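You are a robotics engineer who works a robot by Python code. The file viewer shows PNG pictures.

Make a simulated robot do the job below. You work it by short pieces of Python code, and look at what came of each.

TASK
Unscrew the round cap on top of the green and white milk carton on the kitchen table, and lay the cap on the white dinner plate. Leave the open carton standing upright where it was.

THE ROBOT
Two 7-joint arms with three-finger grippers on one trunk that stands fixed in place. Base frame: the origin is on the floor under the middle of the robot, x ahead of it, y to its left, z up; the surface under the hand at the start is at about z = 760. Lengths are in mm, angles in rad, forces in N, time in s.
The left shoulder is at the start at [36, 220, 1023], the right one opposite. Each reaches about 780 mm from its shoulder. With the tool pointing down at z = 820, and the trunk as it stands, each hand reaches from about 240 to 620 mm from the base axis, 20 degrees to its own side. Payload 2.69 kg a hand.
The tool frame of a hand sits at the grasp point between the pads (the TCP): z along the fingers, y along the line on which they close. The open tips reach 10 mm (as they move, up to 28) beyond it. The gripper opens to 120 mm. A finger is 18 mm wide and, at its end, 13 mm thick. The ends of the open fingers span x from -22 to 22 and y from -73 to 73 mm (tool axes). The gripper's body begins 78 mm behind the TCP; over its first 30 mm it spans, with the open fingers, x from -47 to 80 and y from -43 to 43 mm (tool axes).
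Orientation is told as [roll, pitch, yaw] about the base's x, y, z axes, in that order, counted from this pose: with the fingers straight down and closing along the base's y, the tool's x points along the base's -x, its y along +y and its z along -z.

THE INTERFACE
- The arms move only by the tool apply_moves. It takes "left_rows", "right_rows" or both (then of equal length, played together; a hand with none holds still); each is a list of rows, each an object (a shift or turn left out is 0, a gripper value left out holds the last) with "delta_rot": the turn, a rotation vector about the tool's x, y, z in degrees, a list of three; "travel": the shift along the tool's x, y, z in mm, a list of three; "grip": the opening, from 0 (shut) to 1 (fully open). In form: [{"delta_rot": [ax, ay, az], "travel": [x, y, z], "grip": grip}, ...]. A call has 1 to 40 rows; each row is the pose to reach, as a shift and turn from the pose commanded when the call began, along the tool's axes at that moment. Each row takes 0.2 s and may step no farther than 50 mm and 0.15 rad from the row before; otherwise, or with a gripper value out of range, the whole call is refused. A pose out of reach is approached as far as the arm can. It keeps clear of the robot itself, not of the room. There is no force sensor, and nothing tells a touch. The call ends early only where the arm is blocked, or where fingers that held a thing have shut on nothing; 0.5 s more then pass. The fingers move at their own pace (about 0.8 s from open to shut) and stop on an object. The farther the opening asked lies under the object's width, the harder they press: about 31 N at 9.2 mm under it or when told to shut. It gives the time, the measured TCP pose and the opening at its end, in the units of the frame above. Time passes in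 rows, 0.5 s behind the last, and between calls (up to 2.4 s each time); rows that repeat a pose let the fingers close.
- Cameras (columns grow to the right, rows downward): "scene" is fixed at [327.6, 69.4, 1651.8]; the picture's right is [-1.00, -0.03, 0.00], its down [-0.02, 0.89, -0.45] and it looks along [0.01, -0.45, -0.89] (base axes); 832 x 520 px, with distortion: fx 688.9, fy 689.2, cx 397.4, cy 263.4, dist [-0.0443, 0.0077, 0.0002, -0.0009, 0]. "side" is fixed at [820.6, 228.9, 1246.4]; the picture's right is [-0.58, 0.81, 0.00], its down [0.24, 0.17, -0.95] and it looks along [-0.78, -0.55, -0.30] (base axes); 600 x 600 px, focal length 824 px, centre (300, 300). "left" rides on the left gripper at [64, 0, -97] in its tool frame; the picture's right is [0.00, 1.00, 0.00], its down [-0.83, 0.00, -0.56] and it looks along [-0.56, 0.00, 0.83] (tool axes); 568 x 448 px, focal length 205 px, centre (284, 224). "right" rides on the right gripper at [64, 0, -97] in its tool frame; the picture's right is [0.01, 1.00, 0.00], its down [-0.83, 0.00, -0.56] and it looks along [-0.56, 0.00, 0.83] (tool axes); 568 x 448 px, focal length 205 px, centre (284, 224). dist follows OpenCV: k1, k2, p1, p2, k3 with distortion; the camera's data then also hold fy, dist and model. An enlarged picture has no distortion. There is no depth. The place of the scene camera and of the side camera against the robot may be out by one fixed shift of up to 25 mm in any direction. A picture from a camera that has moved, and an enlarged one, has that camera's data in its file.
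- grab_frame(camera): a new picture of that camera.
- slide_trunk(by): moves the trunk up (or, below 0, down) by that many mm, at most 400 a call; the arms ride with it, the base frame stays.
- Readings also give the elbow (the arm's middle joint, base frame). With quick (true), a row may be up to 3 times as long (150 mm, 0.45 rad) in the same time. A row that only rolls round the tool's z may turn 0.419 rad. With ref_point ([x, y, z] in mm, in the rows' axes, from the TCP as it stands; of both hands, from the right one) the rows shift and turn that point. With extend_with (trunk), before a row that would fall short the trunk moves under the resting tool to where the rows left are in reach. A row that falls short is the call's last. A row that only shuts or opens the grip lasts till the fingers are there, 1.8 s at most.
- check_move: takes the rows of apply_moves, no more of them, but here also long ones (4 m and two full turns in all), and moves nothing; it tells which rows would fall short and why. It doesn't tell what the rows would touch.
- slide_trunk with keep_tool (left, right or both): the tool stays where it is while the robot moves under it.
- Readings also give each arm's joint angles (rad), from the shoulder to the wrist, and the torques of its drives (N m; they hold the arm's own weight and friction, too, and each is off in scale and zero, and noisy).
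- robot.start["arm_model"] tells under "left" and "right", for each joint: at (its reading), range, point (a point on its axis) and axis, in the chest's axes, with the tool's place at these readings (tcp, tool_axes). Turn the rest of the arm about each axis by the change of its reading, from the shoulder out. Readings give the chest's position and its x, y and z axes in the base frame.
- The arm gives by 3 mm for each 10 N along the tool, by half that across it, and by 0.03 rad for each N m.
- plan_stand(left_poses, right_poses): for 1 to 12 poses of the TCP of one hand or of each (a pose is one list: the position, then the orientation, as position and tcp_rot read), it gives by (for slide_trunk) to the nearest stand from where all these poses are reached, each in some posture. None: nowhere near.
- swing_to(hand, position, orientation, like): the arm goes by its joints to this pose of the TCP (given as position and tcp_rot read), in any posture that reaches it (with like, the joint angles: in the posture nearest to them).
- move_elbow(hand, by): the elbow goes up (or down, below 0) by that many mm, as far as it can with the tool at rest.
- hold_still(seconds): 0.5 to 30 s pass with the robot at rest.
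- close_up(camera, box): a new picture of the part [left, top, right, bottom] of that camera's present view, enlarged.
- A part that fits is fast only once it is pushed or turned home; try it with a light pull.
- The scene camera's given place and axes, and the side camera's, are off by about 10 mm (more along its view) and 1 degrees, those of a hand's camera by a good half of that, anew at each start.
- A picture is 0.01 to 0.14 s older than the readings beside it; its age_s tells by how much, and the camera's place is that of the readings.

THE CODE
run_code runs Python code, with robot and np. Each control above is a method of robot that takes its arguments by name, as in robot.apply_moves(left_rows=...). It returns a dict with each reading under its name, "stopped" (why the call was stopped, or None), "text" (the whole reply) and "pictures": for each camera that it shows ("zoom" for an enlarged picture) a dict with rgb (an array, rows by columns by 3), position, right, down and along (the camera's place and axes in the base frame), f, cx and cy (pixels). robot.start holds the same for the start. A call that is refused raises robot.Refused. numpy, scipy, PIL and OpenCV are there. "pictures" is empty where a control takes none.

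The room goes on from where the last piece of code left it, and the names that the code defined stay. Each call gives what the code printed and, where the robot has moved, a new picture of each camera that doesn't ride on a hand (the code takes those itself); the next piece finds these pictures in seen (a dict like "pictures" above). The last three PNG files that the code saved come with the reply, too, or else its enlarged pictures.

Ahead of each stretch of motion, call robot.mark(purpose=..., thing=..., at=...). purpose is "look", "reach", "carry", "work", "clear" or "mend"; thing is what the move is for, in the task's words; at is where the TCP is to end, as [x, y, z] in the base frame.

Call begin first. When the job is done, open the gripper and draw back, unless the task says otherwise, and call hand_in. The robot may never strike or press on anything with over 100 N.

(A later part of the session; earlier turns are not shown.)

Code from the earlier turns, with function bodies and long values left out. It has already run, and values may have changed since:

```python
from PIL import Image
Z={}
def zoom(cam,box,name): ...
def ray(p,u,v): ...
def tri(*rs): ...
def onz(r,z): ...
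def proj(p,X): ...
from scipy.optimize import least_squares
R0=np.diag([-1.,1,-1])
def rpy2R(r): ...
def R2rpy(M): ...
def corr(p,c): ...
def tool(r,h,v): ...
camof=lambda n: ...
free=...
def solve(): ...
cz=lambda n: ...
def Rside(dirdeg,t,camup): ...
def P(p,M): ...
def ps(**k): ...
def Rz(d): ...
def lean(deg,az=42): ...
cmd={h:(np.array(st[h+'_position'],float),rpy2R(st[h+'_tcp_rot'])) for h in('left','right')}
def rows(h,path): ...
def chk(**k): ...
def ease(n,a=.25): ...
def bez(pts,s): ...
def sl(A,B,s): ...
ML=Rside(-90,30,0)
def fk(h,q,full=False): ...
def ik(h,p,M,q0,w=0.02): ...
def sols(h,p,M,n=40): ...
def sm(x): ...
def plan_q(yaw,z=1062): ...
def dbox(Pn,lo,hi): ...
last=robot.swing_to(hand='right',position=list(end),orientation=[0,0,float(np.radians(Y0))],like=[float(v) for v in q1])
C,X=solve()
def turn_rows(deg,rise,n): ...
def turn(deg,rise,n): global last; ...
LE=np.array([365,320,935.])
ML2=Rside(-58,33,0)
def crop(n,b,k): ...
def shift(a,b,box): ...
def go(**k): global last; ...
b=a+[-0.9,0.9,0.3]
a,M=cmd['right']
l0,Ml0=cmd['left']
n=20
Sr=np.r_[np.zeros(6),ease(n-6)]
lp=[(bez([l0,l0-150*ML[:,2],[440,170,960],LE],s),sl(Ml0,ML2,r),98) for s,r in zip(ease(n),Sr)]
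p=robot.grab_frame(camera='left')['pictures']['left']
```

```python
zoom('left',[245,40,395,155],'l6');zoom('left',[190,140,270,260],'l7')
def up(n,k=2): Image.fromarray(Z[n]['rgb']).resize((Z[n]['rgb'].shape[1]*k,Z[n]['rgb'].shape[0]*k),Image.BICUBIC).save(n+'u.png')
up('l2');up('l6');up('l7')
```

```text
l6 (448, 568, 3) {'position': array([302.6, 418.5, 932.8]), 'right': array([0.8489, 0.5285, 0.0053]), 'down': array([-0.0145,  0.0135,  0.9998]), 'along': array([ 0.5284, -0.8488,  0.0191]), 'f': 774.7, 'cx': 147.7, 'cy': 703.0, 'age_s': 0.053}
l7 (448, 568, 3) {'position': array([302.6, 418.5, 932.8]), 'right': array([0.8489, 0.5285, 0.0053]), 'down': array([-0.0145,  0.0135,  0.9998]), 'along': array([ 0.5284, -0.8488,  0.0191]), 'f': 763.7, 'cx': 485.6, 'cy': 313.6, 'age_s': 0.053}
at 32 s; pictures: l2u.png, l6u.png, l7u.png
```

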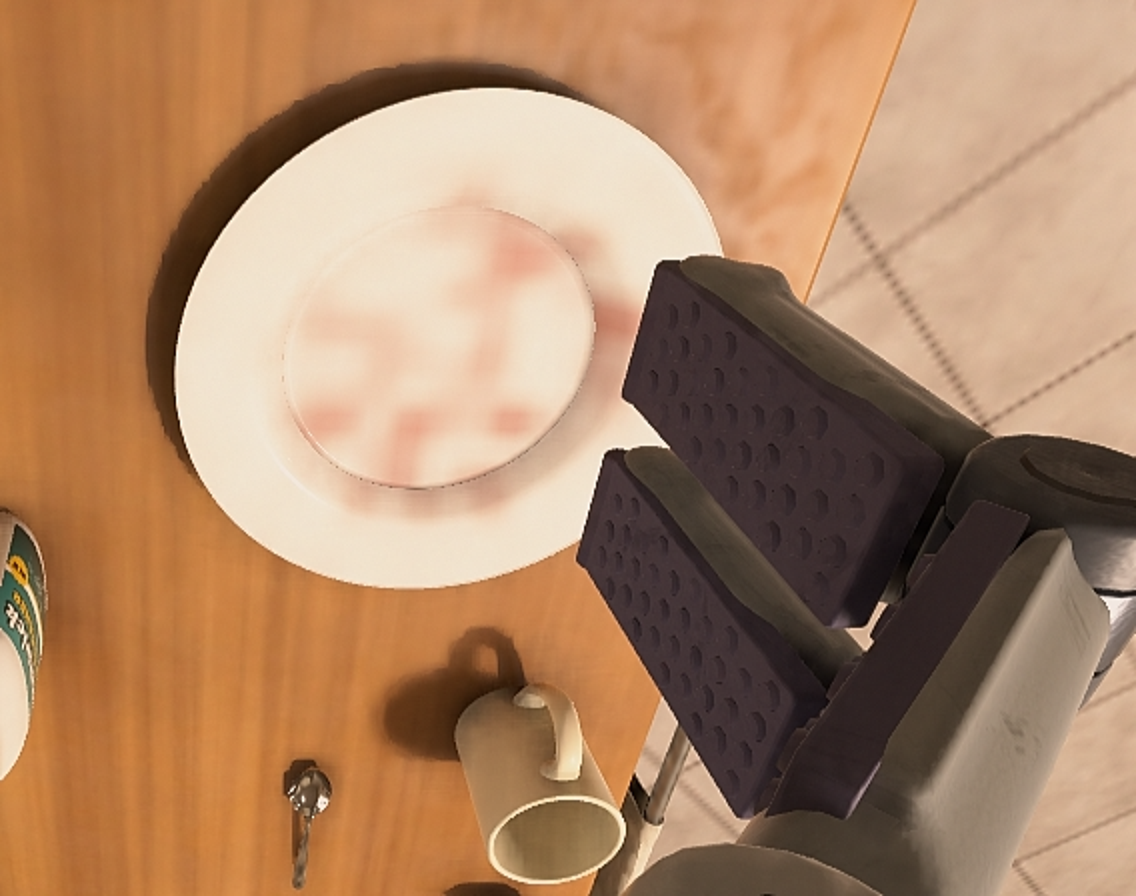

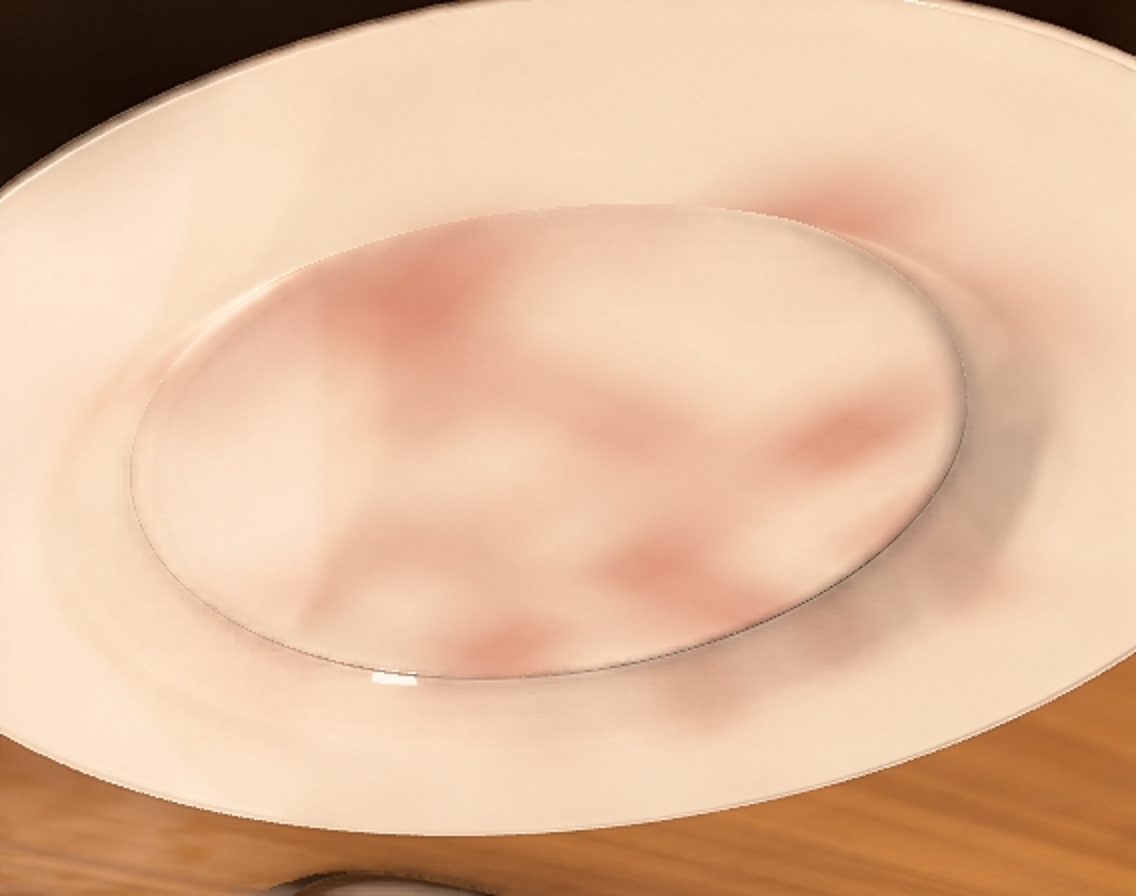

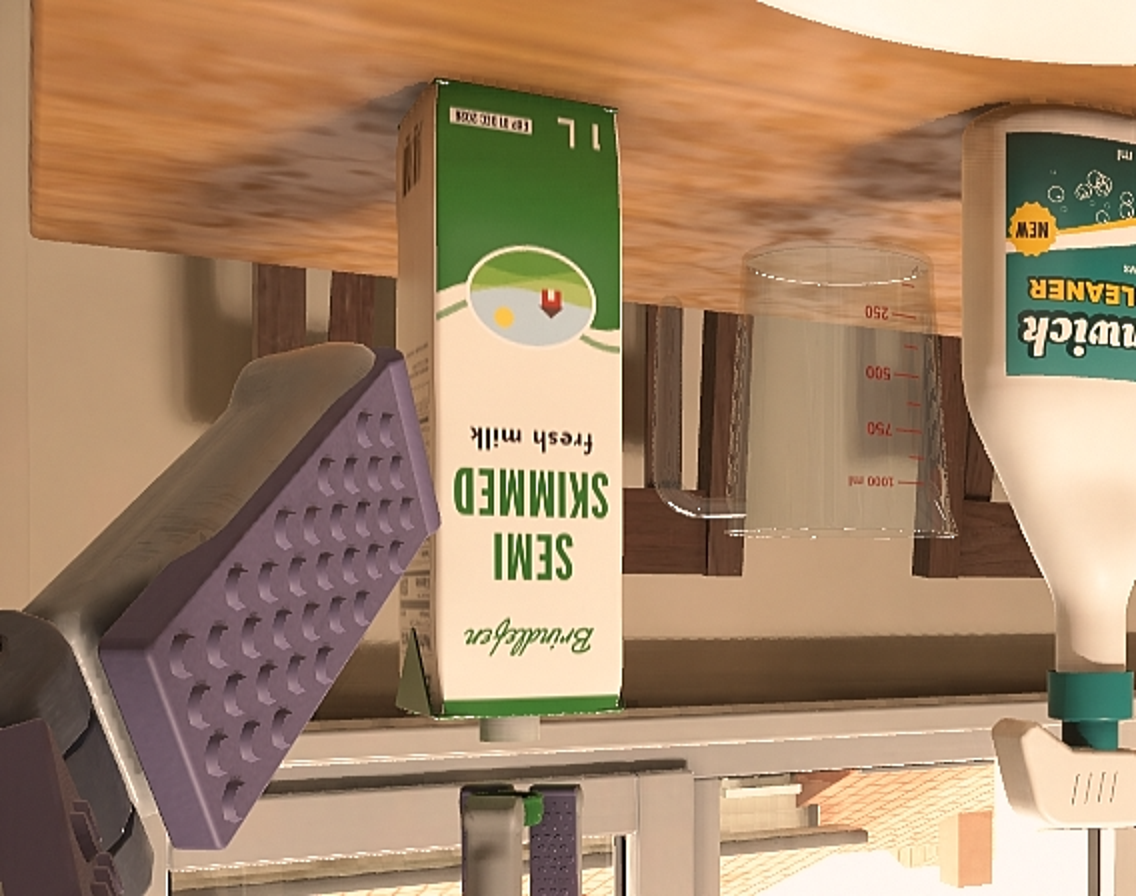

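```python
for k,uv in [('bmp',(436,79)),('bpp',(617,108)),('mp',(440,716)),('pp',(622,709)),('tc',(32,237))]:
    print(k,(proj(cz('l7'),X[k])*2).round(),uv); free[k].append(('l7',(uv[0]/2,uv[1]/2)))
C,X=solve()
well={'l2':[(283,368),(300,430),(350,473),(415,488),(490,470),(560,412),(595,325),(575,255),(520,215),(470,206)],
'l6':[(131,475),(160,560),(250,632),(380,672),(500,679),(650,659),(800,602),(900,535),(967,400),(940,315),(880,258),(150,400)]}
def cfit(d):
    def f(x):
        o=[]
        for n in d:
            for u,v in d[n]:
                oo,dd=ray(cz(n),u/2,v/2);q=oo+dd*(x[2]-oo[2])/dd[2];o.append(np.hypot(*(q[:2]-x[:2]))-x[3])
        return o
    s=least_squares(f,[490,188,765,70]);print(s.x.round(1),np.abs(s.fun).max().round(1));return s.x
W=cfit(well)
def carry(end,Me,n=22):
    a,M=cmd['right'];return [(bez([a,[445,-30,1050],[end[0]-5,end[1]-15,960],end],s),sl(M,Me,s),19) for s in ease(n)]
for xy,d in [((452,152),13),((452,152),15),((458,158),16),((458,158),18),((464,164),19)]:
    Me=lean(d)@Rz(228)@R0
    print(xy,d,end=' ');chk(right=carry([*xy,825],Me)+[([*xy,z],Me,19) for z in (810,795)])
```

```text
bmp [432.  70.] (436, 79)
bpp [616. 101.] (617, 108)
mp [432. 715.] (440, 716)
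pp [619. 708.] (622, 709)
tc [ 29. 233.] (32, 237)
cost 16.949854250530667 2.8016249375002644 67
scene [4.97 5.62 2.54 0.82 0.74 0.54]
side [ 1.373e+01  7.480e+00 -2.210e+00  1.000e-02  1.050e+00  3.300e-01]
left [ 1.69  5.61 -8.91 -0.21 -0.32 -0.34]
right [ 8.02 -0.32  4.6   0.27  0.19  0.68]
cap [ 450.9 -151.3  996.4] [0.7 0.8 0.9]
pp [ 483.5 -118.5  981. ] [0.7 0.8 0.9]
mp [ 417.4 -118.8  981. ] [0.6 0.6 0.8]
pm [ 483.6 -183.6  981.3] [0.6 0.9 0.9]
mm [ 417.5 -183.4  981.1] [0.6 0.8 0.8]
bmp [ 418.6 -118.4  762. ] [0.9 1.2 1.7]
bpp [ 483.2 -118.4  761.5] [0.9 1.2 1.7]
bmm [ 417.7 -184.5  761.8] [1.2 1.6 2.2]
tc [ 301.5 -470.2  761.3] [1.4 2.2 1.6]
plate [492.2 187.3 767.1] [ 5.9  7.3 11.1]
tipA [ 481.2 -146.3 1006. ] [0.6 0.7 1. ]
tipB [ 435.9 -135.2 1006.2] [0.8 0.7 1. ]
tipC [ 428.6 -149.1 1007.9] [0.9 0.9 1. ]
[500.4 187.6 766.6  78.7] 2.4
(452, 152) 13 every row is in reach
(452, 152) 15 every row is in reach
(458, 158) 16 every row is in reach
(458, 158) 18 every row is in reach
(464, 164) 19 every row is in reach
at 32 s; pictures: scene, side
```

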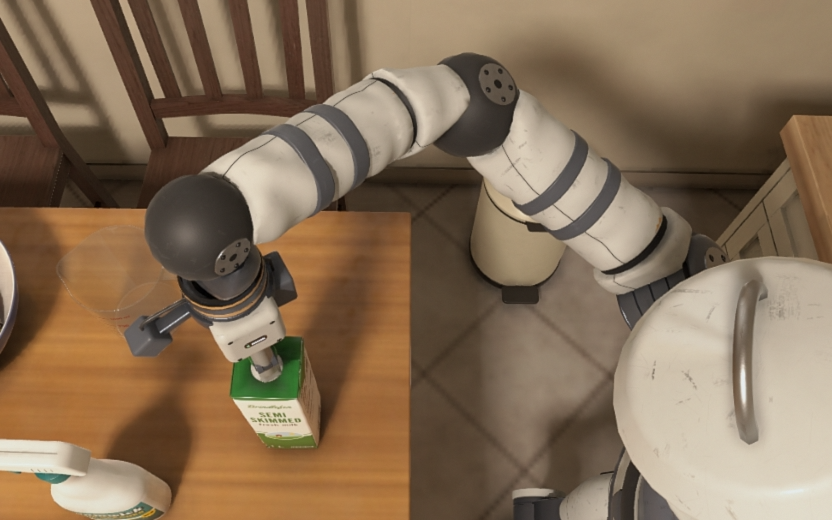

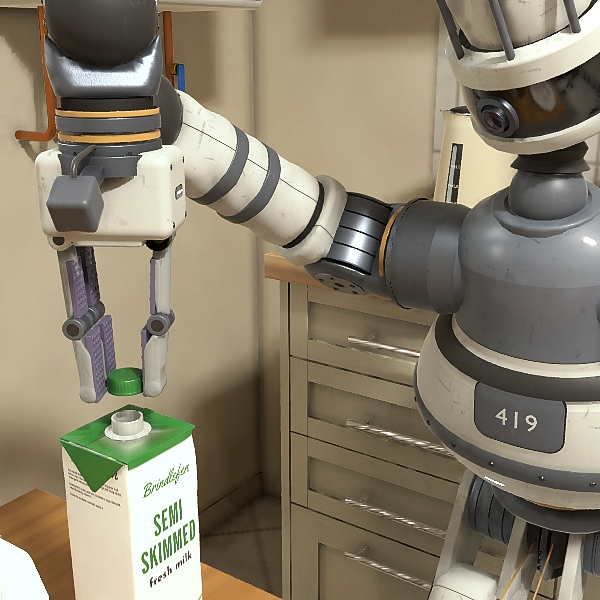

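```python
Me=lean(15)@Rz(229)@R0; E=np.array([459,157,818.])
rp=carry(E,Me,22)
c=robot.check_move(right_rows=rows('right',rp+[([459,157,796],Me,19)]))['text'];print(c)
assert 'every row' in c
robot.mark(purpose='carry',thing='round cap of the milk carton',at=[459,157,800])
go(right=rp)
p=robot.grab_frame(camera='left')['pictures']['left'];Z['l8']=p
u,v=proj(cz('l8'),E+25*Me[:,2]);zoom('left',[int(u-45),int(v-40),int(u+45),int(v+35)],'l9');up('l9')
zoom('right',[134,60,434,300],'r13');up('r13')
```

```text
every row is in reach
time_s: 37.3
left_position: [362.2, 320.2, 934.5]
left_tcp_rot: [0.001, -0.998, -1.011]
left_gripper_width: 97.9
left_joint angles: [1.801, 1.803, 1.777, 2.026, -0.712, -0.984, -1.009]
left_joint torques: [5.2, 1.64, 5.98, -1.66, 0.79, 0.71, 0.03]
left_elbow: [-4.2, 510.1, 1034.7]
right_position: [461.0, 156.8, 817.9]
right_tcp_rot: [0.034, 0.261, -2.283]
right_gripper_width: 26.4
right_joint angles: [2.129, -0.243, 1.276, 1.073, -1.361, -1.15, -2.704]
right_joint torques: [14.12, 1.42, 5.13, -3.08, -0.23, 0.08, -0.05]
right_elbow: [308.0, -125.0, 1072.1]
right joints allow a turn about the tool's z of: [4.363, -0.175]
trunk travel left (down, up): [-388.0, 50.0]
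chest position: [17.5, -0.1, 1029.3]
chest axes: [[0.9411, 0.0, -0.3382], [0.0, 1.0, 0.0], [0.3382, 0.0, 0.9411]]
stopped None
l9 (448, 568, 3) {'position': array([302.9, 418.5, 933. ]), 'right': array([0.8492, 0.528 , 0.0049]), 'down': array([-0.0136,  0.0126,  0.9999]), 'along': array([ 0.5279, -0.8491,  0.0178]), 'f': 1222.0, 'cx': 284.0, 'cy': 842.2, 'age_s': 0.038}
r13 (448, 568, 3) {'position': array([480.8, 186.6, 926.8]), 'right': array([ 0.7542, -0.6557,  0.035 ]), 'down': array([-0.6293, -0.7067,  0.3233]), 'along': array([-0.1873, -0.2658, -0.9456]), 'f': 381.9, 'cx': 284.0, 'cy': 306.1, 'age_s': 0.027}
at 37 s; pictures: scene, side, l9u.png, r13.png, r13u.png
```

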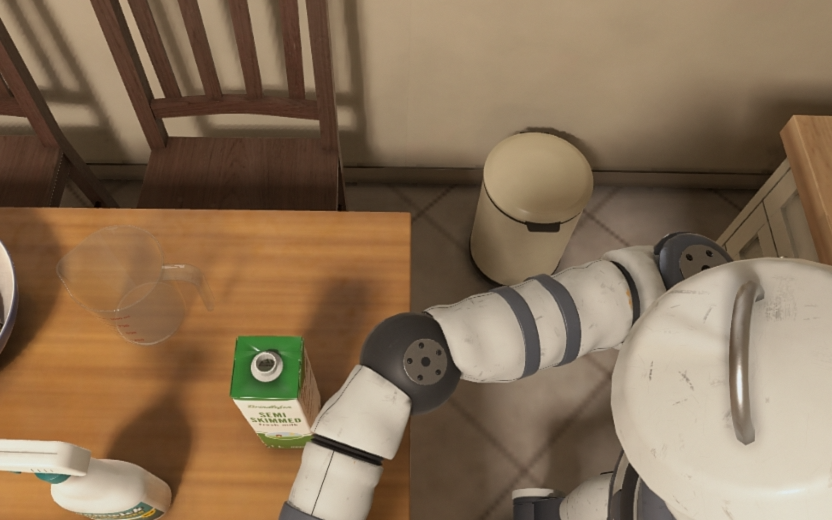

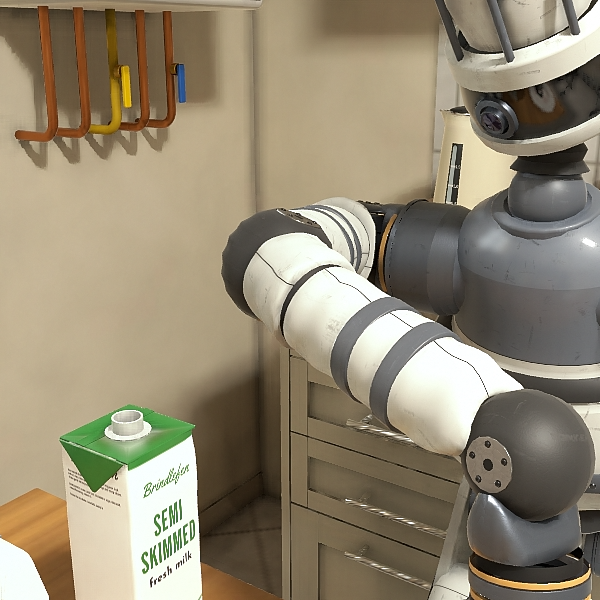

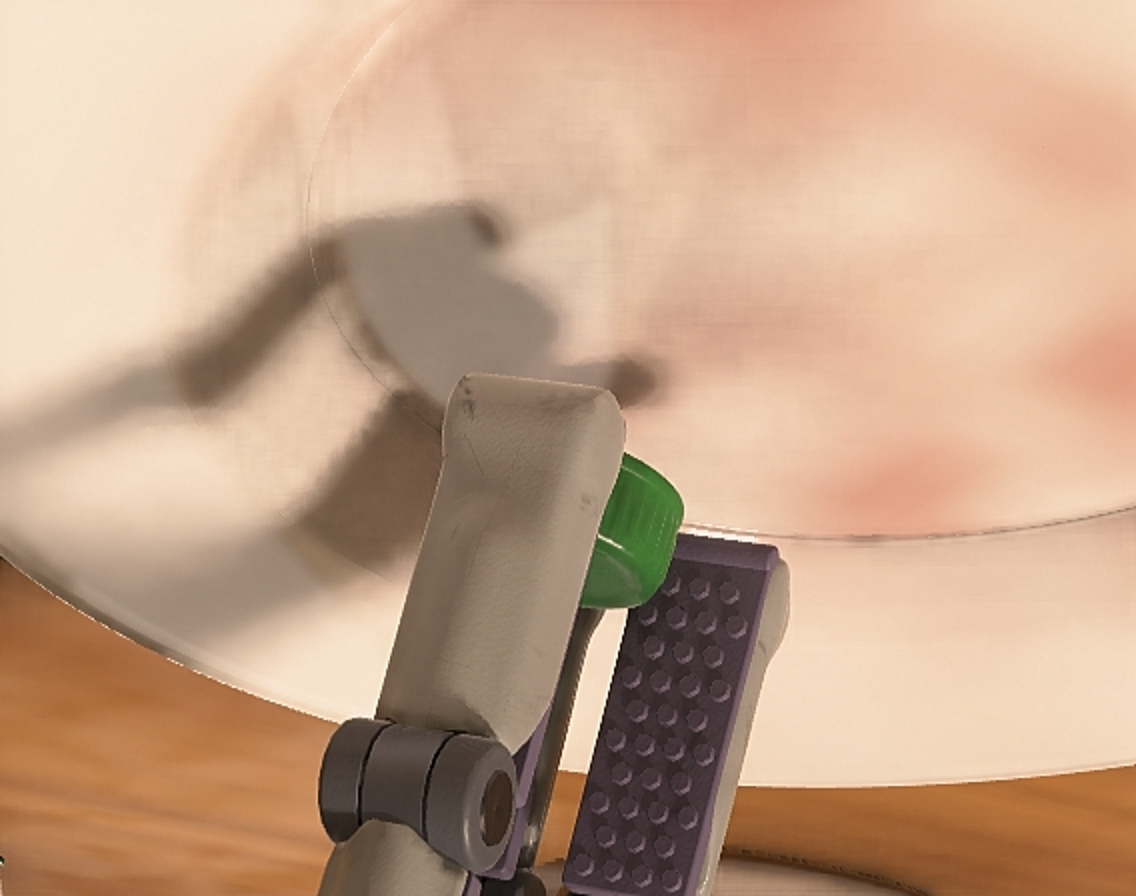

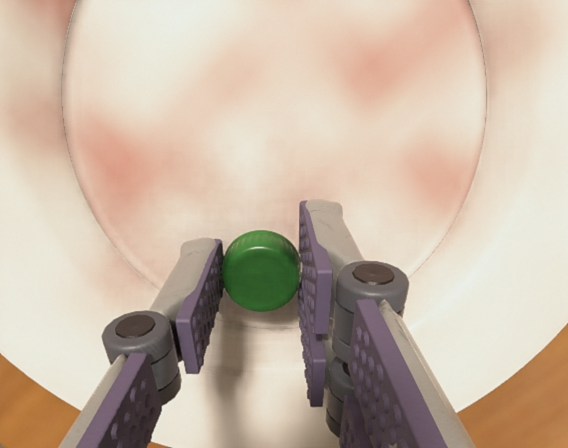

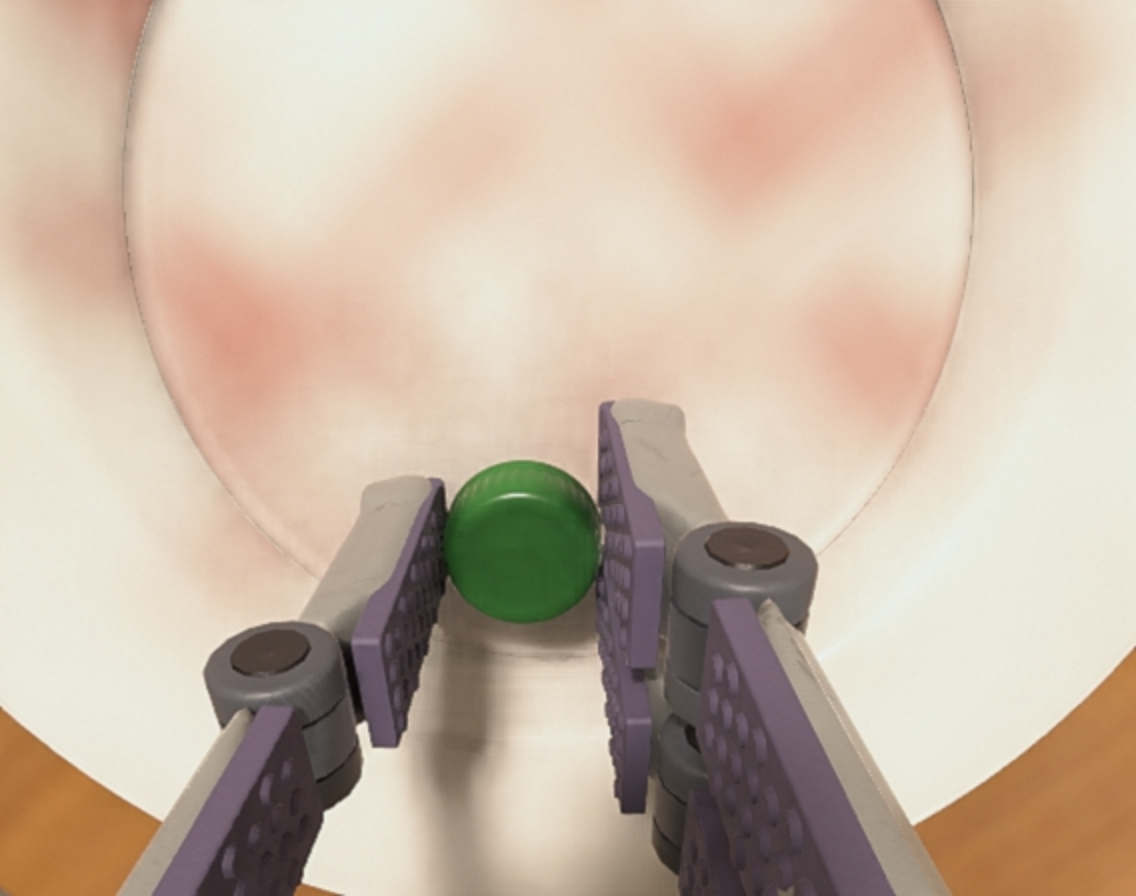

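```python
well['r13']=[(150,5),(124,190),(140,315),(185,425),(250,520),(490,654),(560,657),(850,522),(925,405),(973,200),(938,5)]
well['l9']=[(308,210),(340,335),(400,402),(345,85),(900,540),(1100,516)]
W=cfit(well);cfit({k:well[k] for k in('r13','l9','l6')});cfit({k:well[k] for k in('r13','l2')})
Mr=rpy2R(last['right_tcp_rot']);pr=np.array(last['right_position'])
for v in([-22,14,27.7],[-22,20,27.7],[-9,-14,27.7],[-14,0,25.7],[0,0,25.7]):print(v,(pr+Mr@v).round(1))
print('tip',tri(ray(cz('r13'),301,202),ray(cz('l9'),385,273)),(pr+Mr@[22,14,27.5]).round(1))
```

```text
[500.  188.2 767.1  78.4] 2.8
[499.8 188.9 767.5  78.3] 1.2
[499.9 188.1 765.9  78.7] 2.2
[-22, 14, 27.7] [463.  136.3 785.9]
[-22, 20, 27.7] [467.5 132.3 786.1]
[-9, -14, 27.7] [450.2 164.2 788.4]
[-14, 0, 25.7] [457.2 151.  789.5]
[0, 0, 25.7] [466.  161.2 793.1]
tip (array([489.3, 167.8, 797.6]), [0.0, 0.0]) [490.7 168.4 797.5]
at 37 s; pictures: none, as the robot has not moved
```

```python
a,M=cmd['right'];b=np.array([459,159,800.6])
robot.mark(purpose='carry',thing='round cap of the milk carton',at=list(b))
go(right=[(a+(b-a)*s,M,19) for s in ease(5)])
zoom('left',[int(u-45),int(v-45),int(u+45),int(v+30)],'l10');up('l10')
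zoom('right',[134,60,434,300],'r14')
```

```text
time_s: 38.8
left_position: [362.2, 320.3, 934.5]
left_tcp_rot: [0.001, -0.998, -1.011]
left_gripper_width: 97.9
left_joint angles: [1.801, 1.803, 1.777, 2.026, -0.712, -0.984, -1.009]
left_joint torques: [5.47, 1.98, 5.91, -1.81, 0.85, 0.65, 0.03]
left_elbow: [-4.2, 510.1, 1034.7]
right_position: [460.5, 159.9, 800.2]
right_tcp_rot: [0.034, 0.261, -2.283]
right_gripper_width: 26.4
right_joint angles: [2.1, -0.257, 1.248, 1.063, -1.374, -1.121, -2.697]
right_joint torques: [14.5, 1.23, 5.23, -2.98, -0.37, 0.2, 0.0]
right_elbow: [306.2, -116.8, 1065.6]
right joints allow a turn about the tool's z of: [4.363, -0.175]
trunk travel left (down, up): [-388.0, 50.0]
chest position: [17.5, 0.0, 1029.3]
chest axes: [[0.9411, 0.0, -0.3382], [0.0, 1.0, -0.0001], [0.3382, 0.0, 0.9411]]
stopped None
Traceback (most recent call last):
  File "code32", line 5, in <module>
    zoom('left',[int(u-45),int(v-45),int(u+45),int(v+30)],'l10');up('l10')
                               ~^~~
TypeError: unsupported operand type(s) for -: 'list' and 'int'
at 39 s; pictures: scene, side
```

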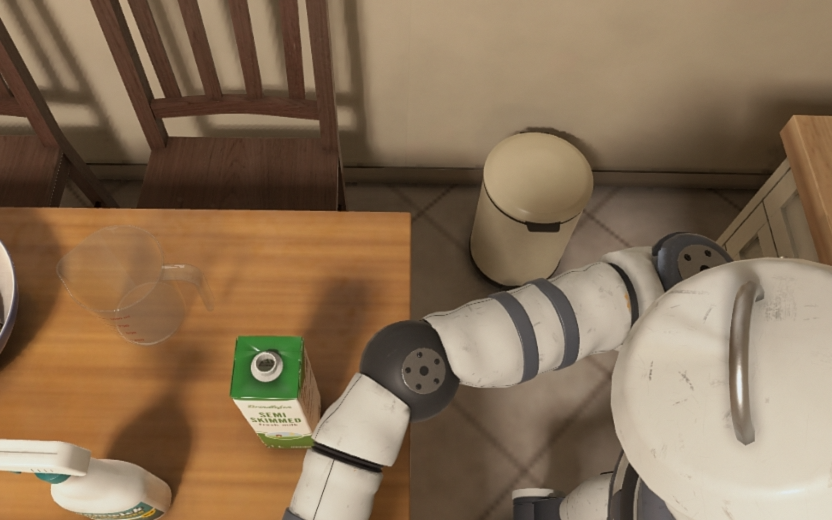

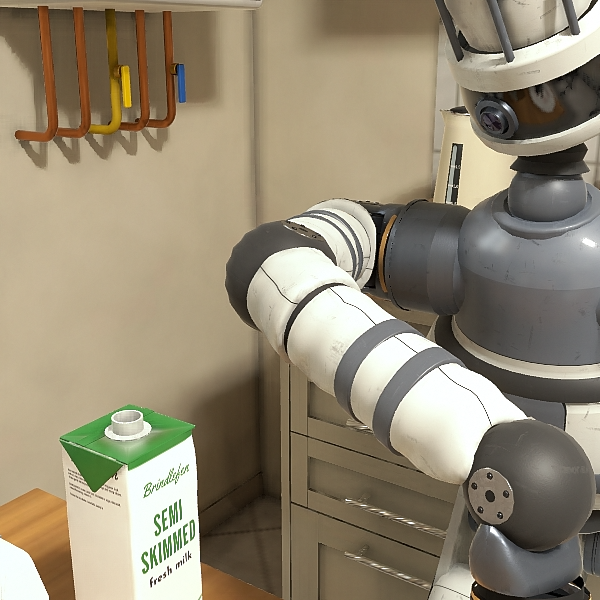

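```python
LB=[239,78,329,153]
zoom('left',LB,'l10');up('l10')
zoom('right',[134,60,434,300],'r14');up('r14')
```

```text
l10 (448, 568, 3) {'position': array([302.9, 418.6, 933. ]), 'right': array([0.8492, 0.5281, 0.005 ]), 'down': array([-0.0136,  0.0127,  0.9999]), 'along': array([ 0.5279, -0.8491,  0.0179]), 'f': 1222.0, 'cx': 284.0, 'cy': 872.1, 'age_s': 0.027}
r14 (448, 568, 3) {'position': array([481.2, 189.5, 910. ]), 'right': array([ 0.7528, -0.6573,  0.035 ]), 'down': array([-0.6309, -0.7053,  0.3232]), 'along': array([-0.1878, -0.2654, -0.9457]), 'f': 381.9, 'cx': 284.0, 'cy': 306.1, 'age_s': 0.049}
at 39 s; pictures: l10u.png, r14.png, r14u.png
```

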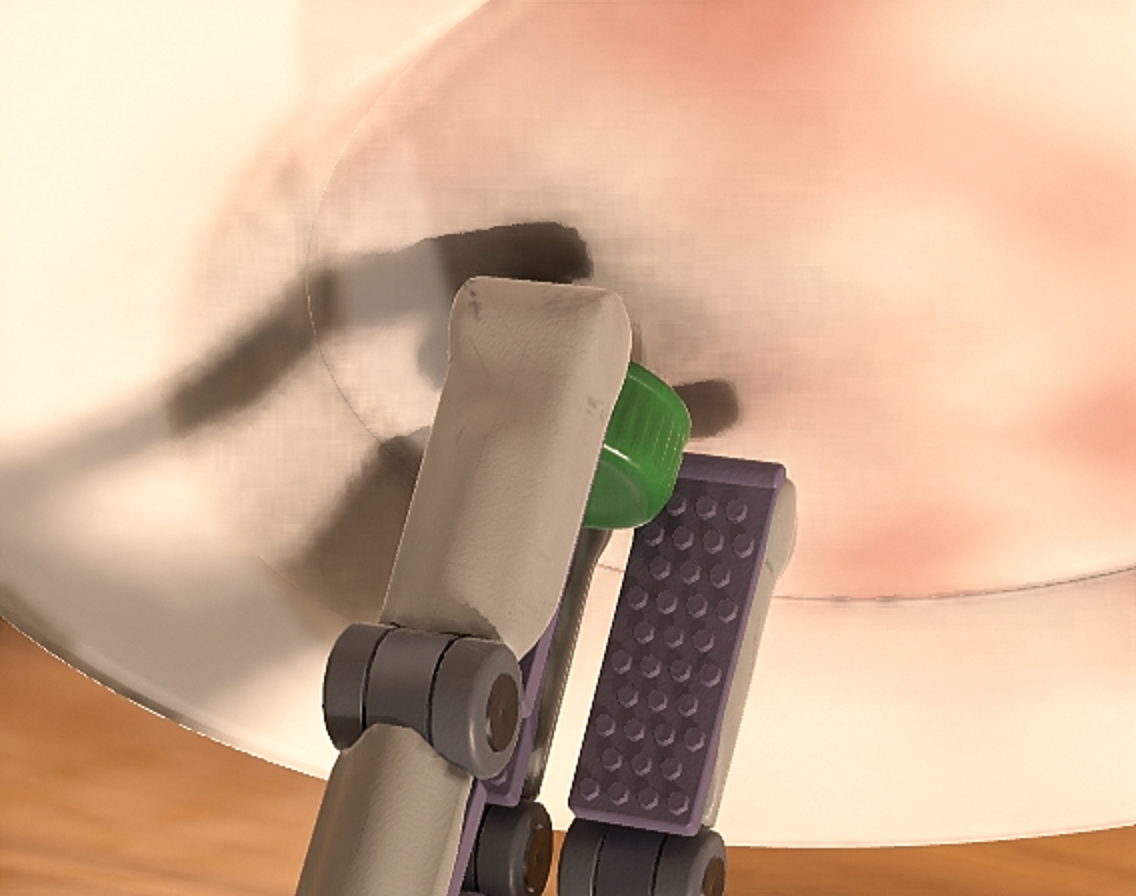

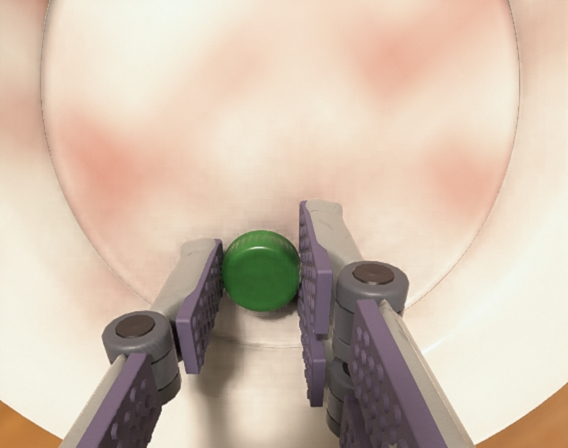

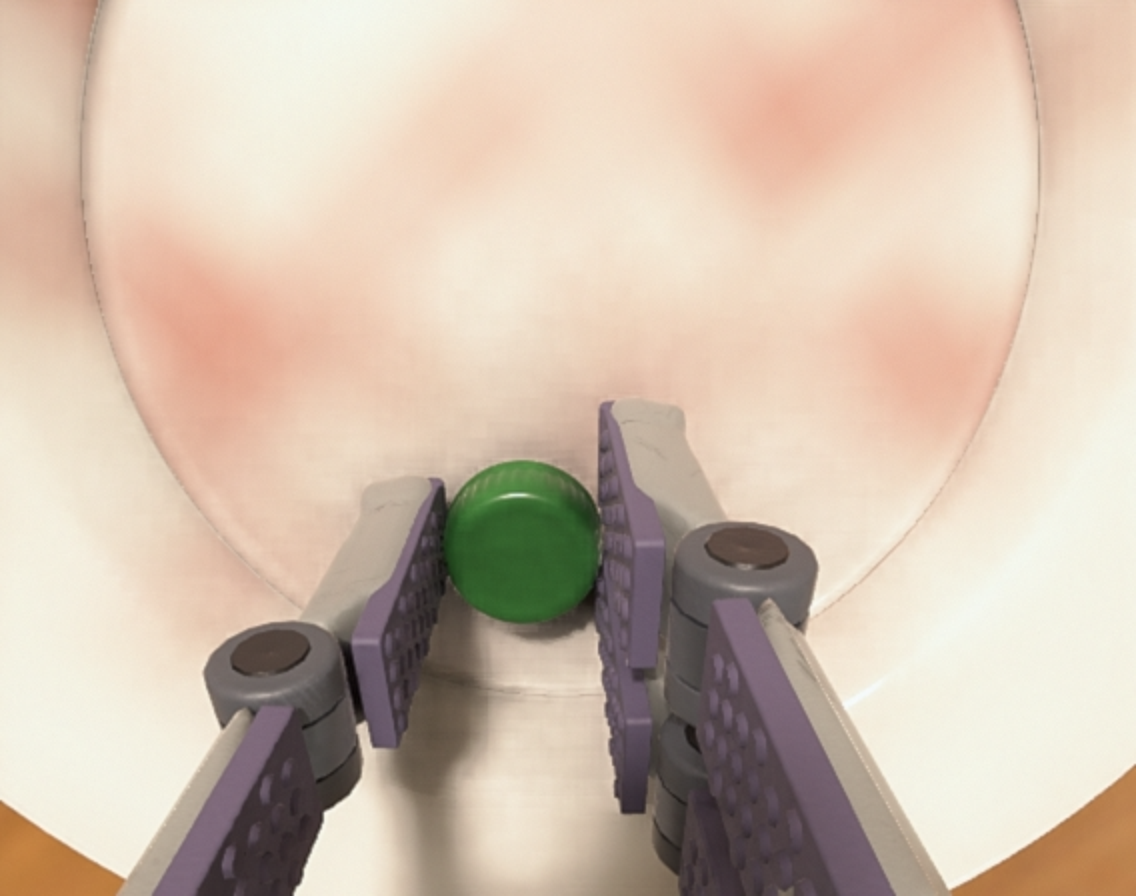

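```python
a,M=cmd['right'];b=np.array([425,100,925.])
rp=[(a,M,44)]+[(bez([a,a+[-8,-8,75],b],s),M,44+50*max(0,(s-.3)/.7)) for s in ease(8)]
robot.mark(purpose='clear',thing='round cap of the milk carton',at=list(b))
go(right=rp)
zoom('left',LB,'l11');up('l11')
p=robot.grab_frame(camera='left')['pictures']['left'];Image.fromarray(p['rgb'][::-1,::-1]).resize((1136,896),Image.LANCZOS).save('lfin.png')
p=robot.grab_frame(camera='right')['pictures']['right'];Image.fromarray(p['rgb']).resize((1136,896),Image.LANCZOS).save('rfin.png')
```

```text
time_s: 41.5
left_position: [362.2, 320.2, 934.4]
left_tcp_rot: [0.001, -0.998, -1.011]
left_gripper_width: 97.9
left_joint angles: [1.798, 1.801, 1.773, 2.025, -0.712, -0.981, -1.012]
left_joint torques: [5.38, 1.97, 6.03, -1.51, 0.77, 0.69, 0.07]
left_elbow: [-4.5, 511.3, 1030.9]
right_position: [426.1, 100.5, 925.1]
right_tcp_rot: [0.036, 0.259, -2.283]
right_gripper_width: 93.5
right_joint angles: [2.351, 0.009, 1.415, 1.415, -1.274, -1.293, -2.611]
right_joint torques: [14.05, 2.33, 5.87, -3.6, -0.25, 0.08, -0.05]
right_elbow: [301.0, -194.2, 1146.1]
right joints allow a turn about the tool's z of: [5.585, -0.349]
trunk travel left (down, up): [-388.0, 50.0]
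chest position: [17.7, 0.5, 1030.0]
chest axes: [[0.9422, 0.0, -0.3351], [0.0, 1.0, 0.0], [0.3351, 0.0, 0.9422]]
stopped None
l11 (448, 568, 3) {'position': array([302.9, 418.6, 932.8]), 'right': array([0.8493, 0.5279, 0.0047]), 'down': array([-0.0134,  0.0128,  0.9999]), 'along': array([ 0.5278, -0.8492,  0.0179]), 'f': 1222.0, 'cx': 284.0, 'cy': 872.1, 'age_s': 0.037}
at 41 s; pictures: scene, side, l11u.png, lfin.png, rfin.png
```

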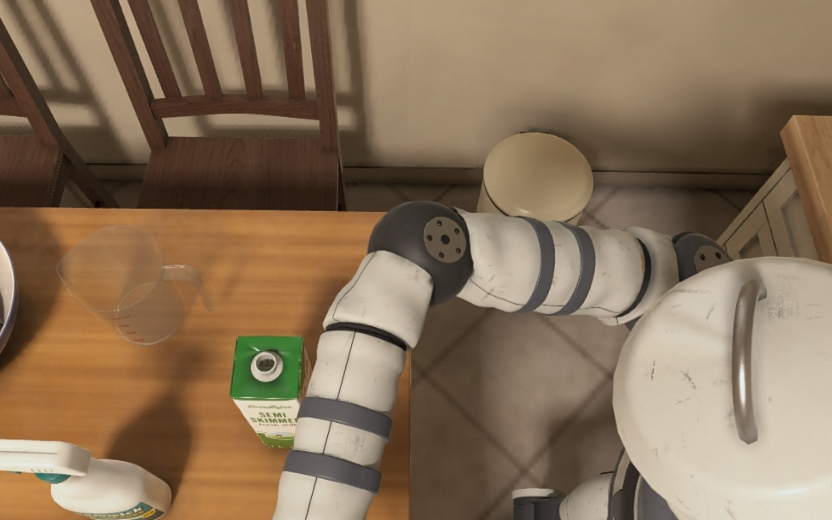

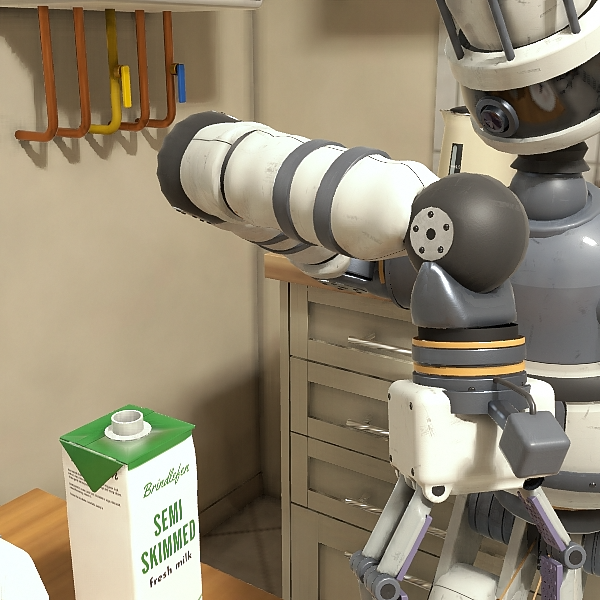

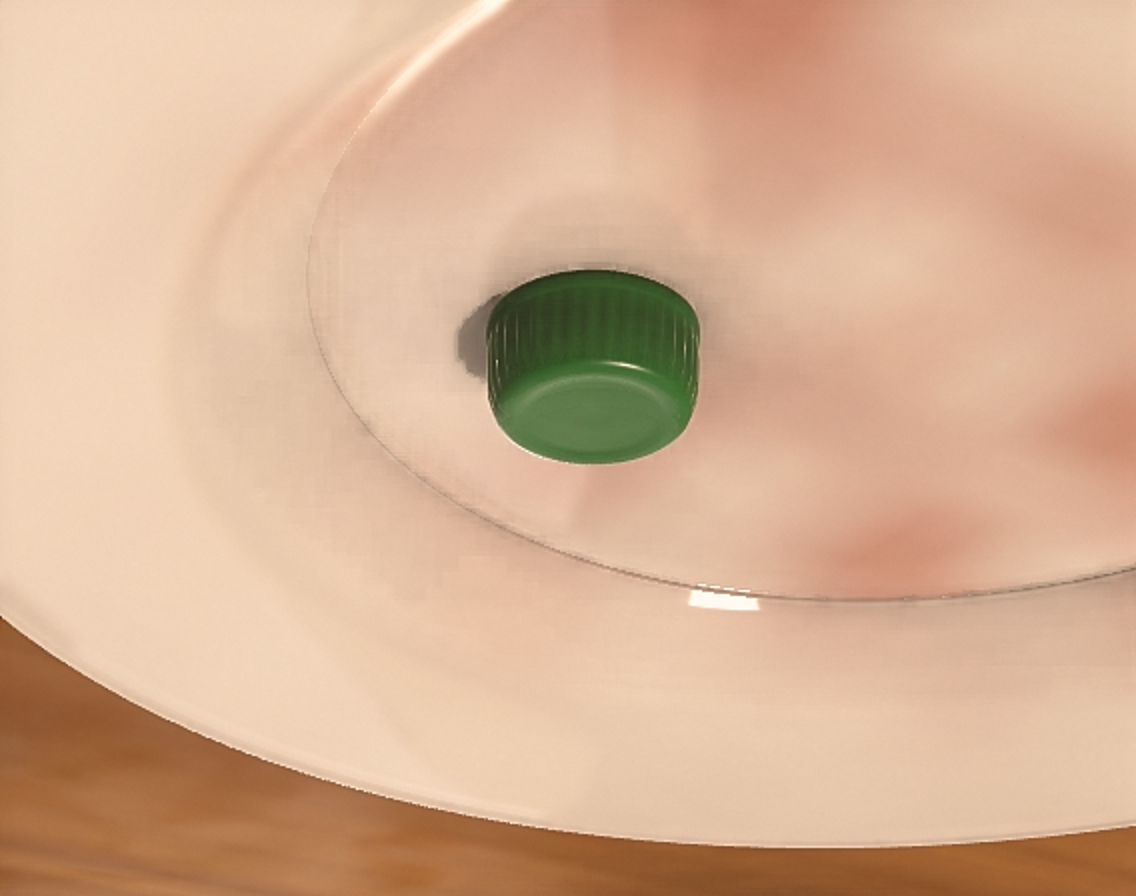

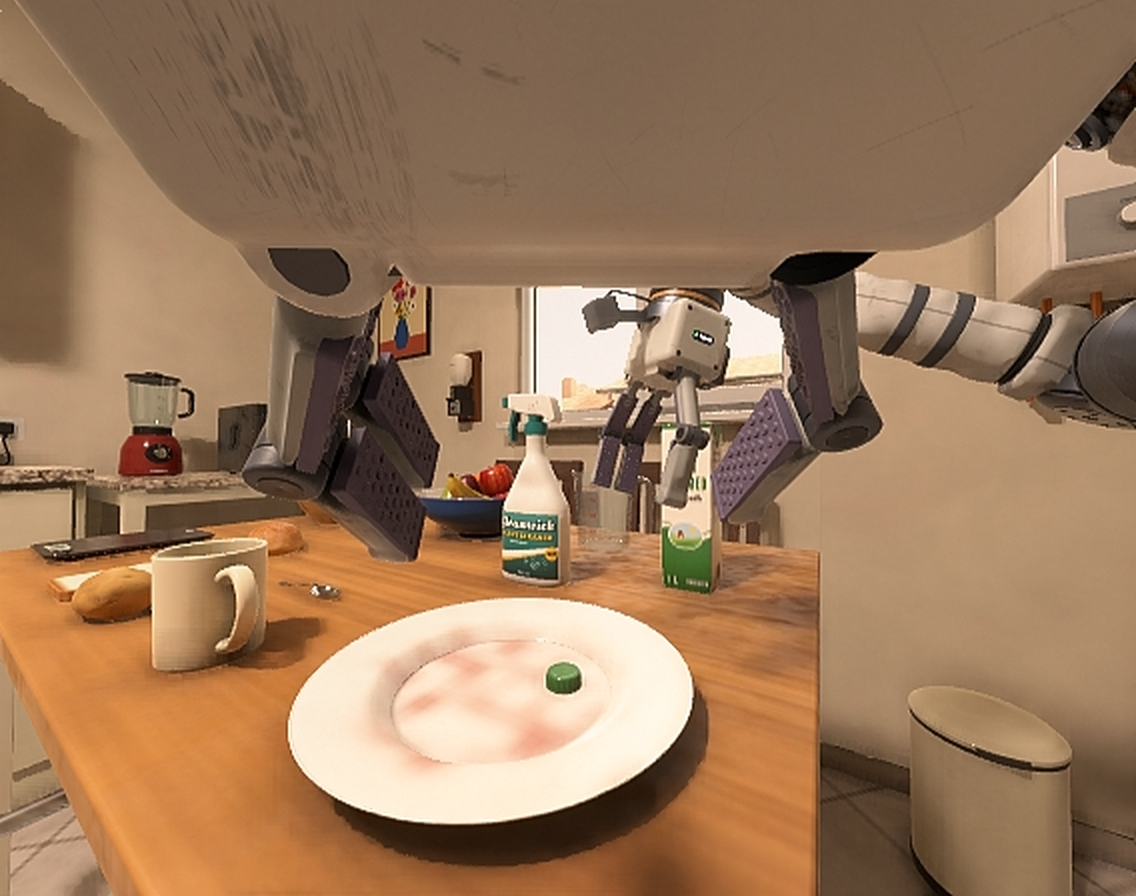

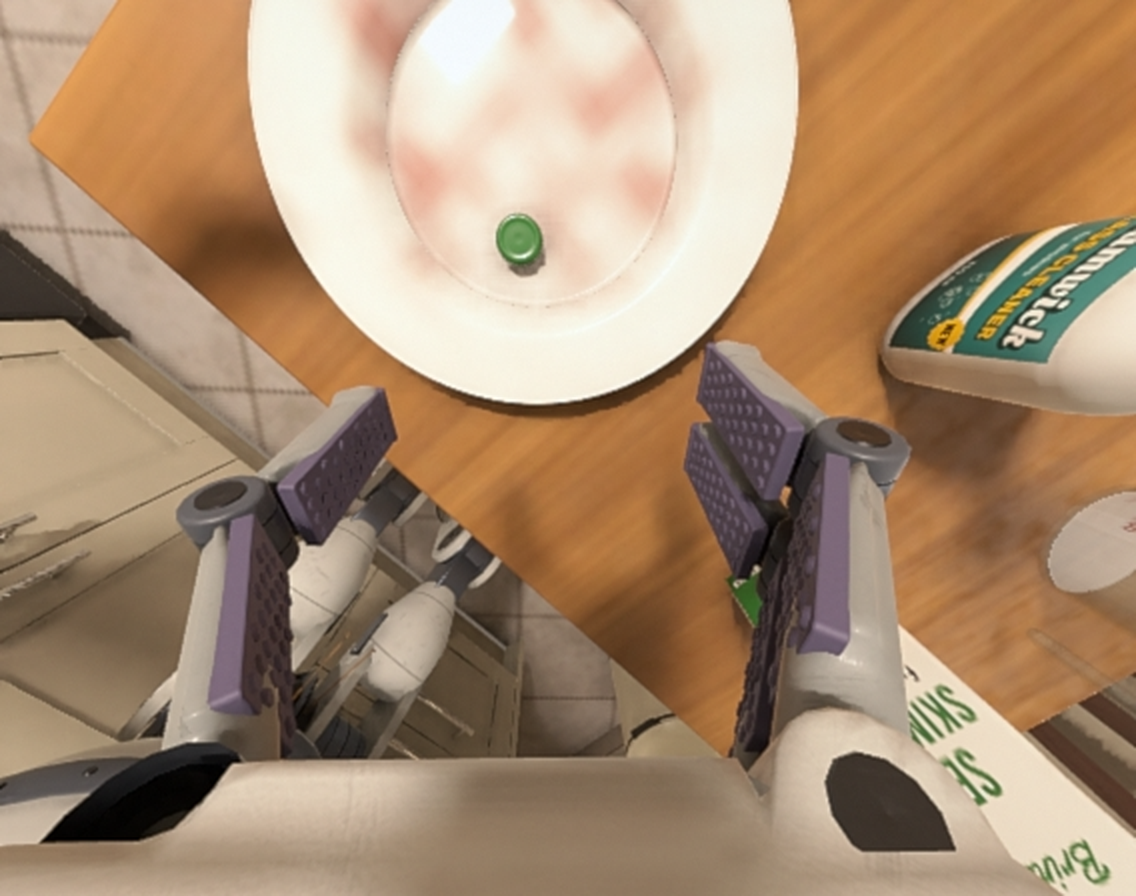

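Request:
hand_in()

```text
Handed in.
```

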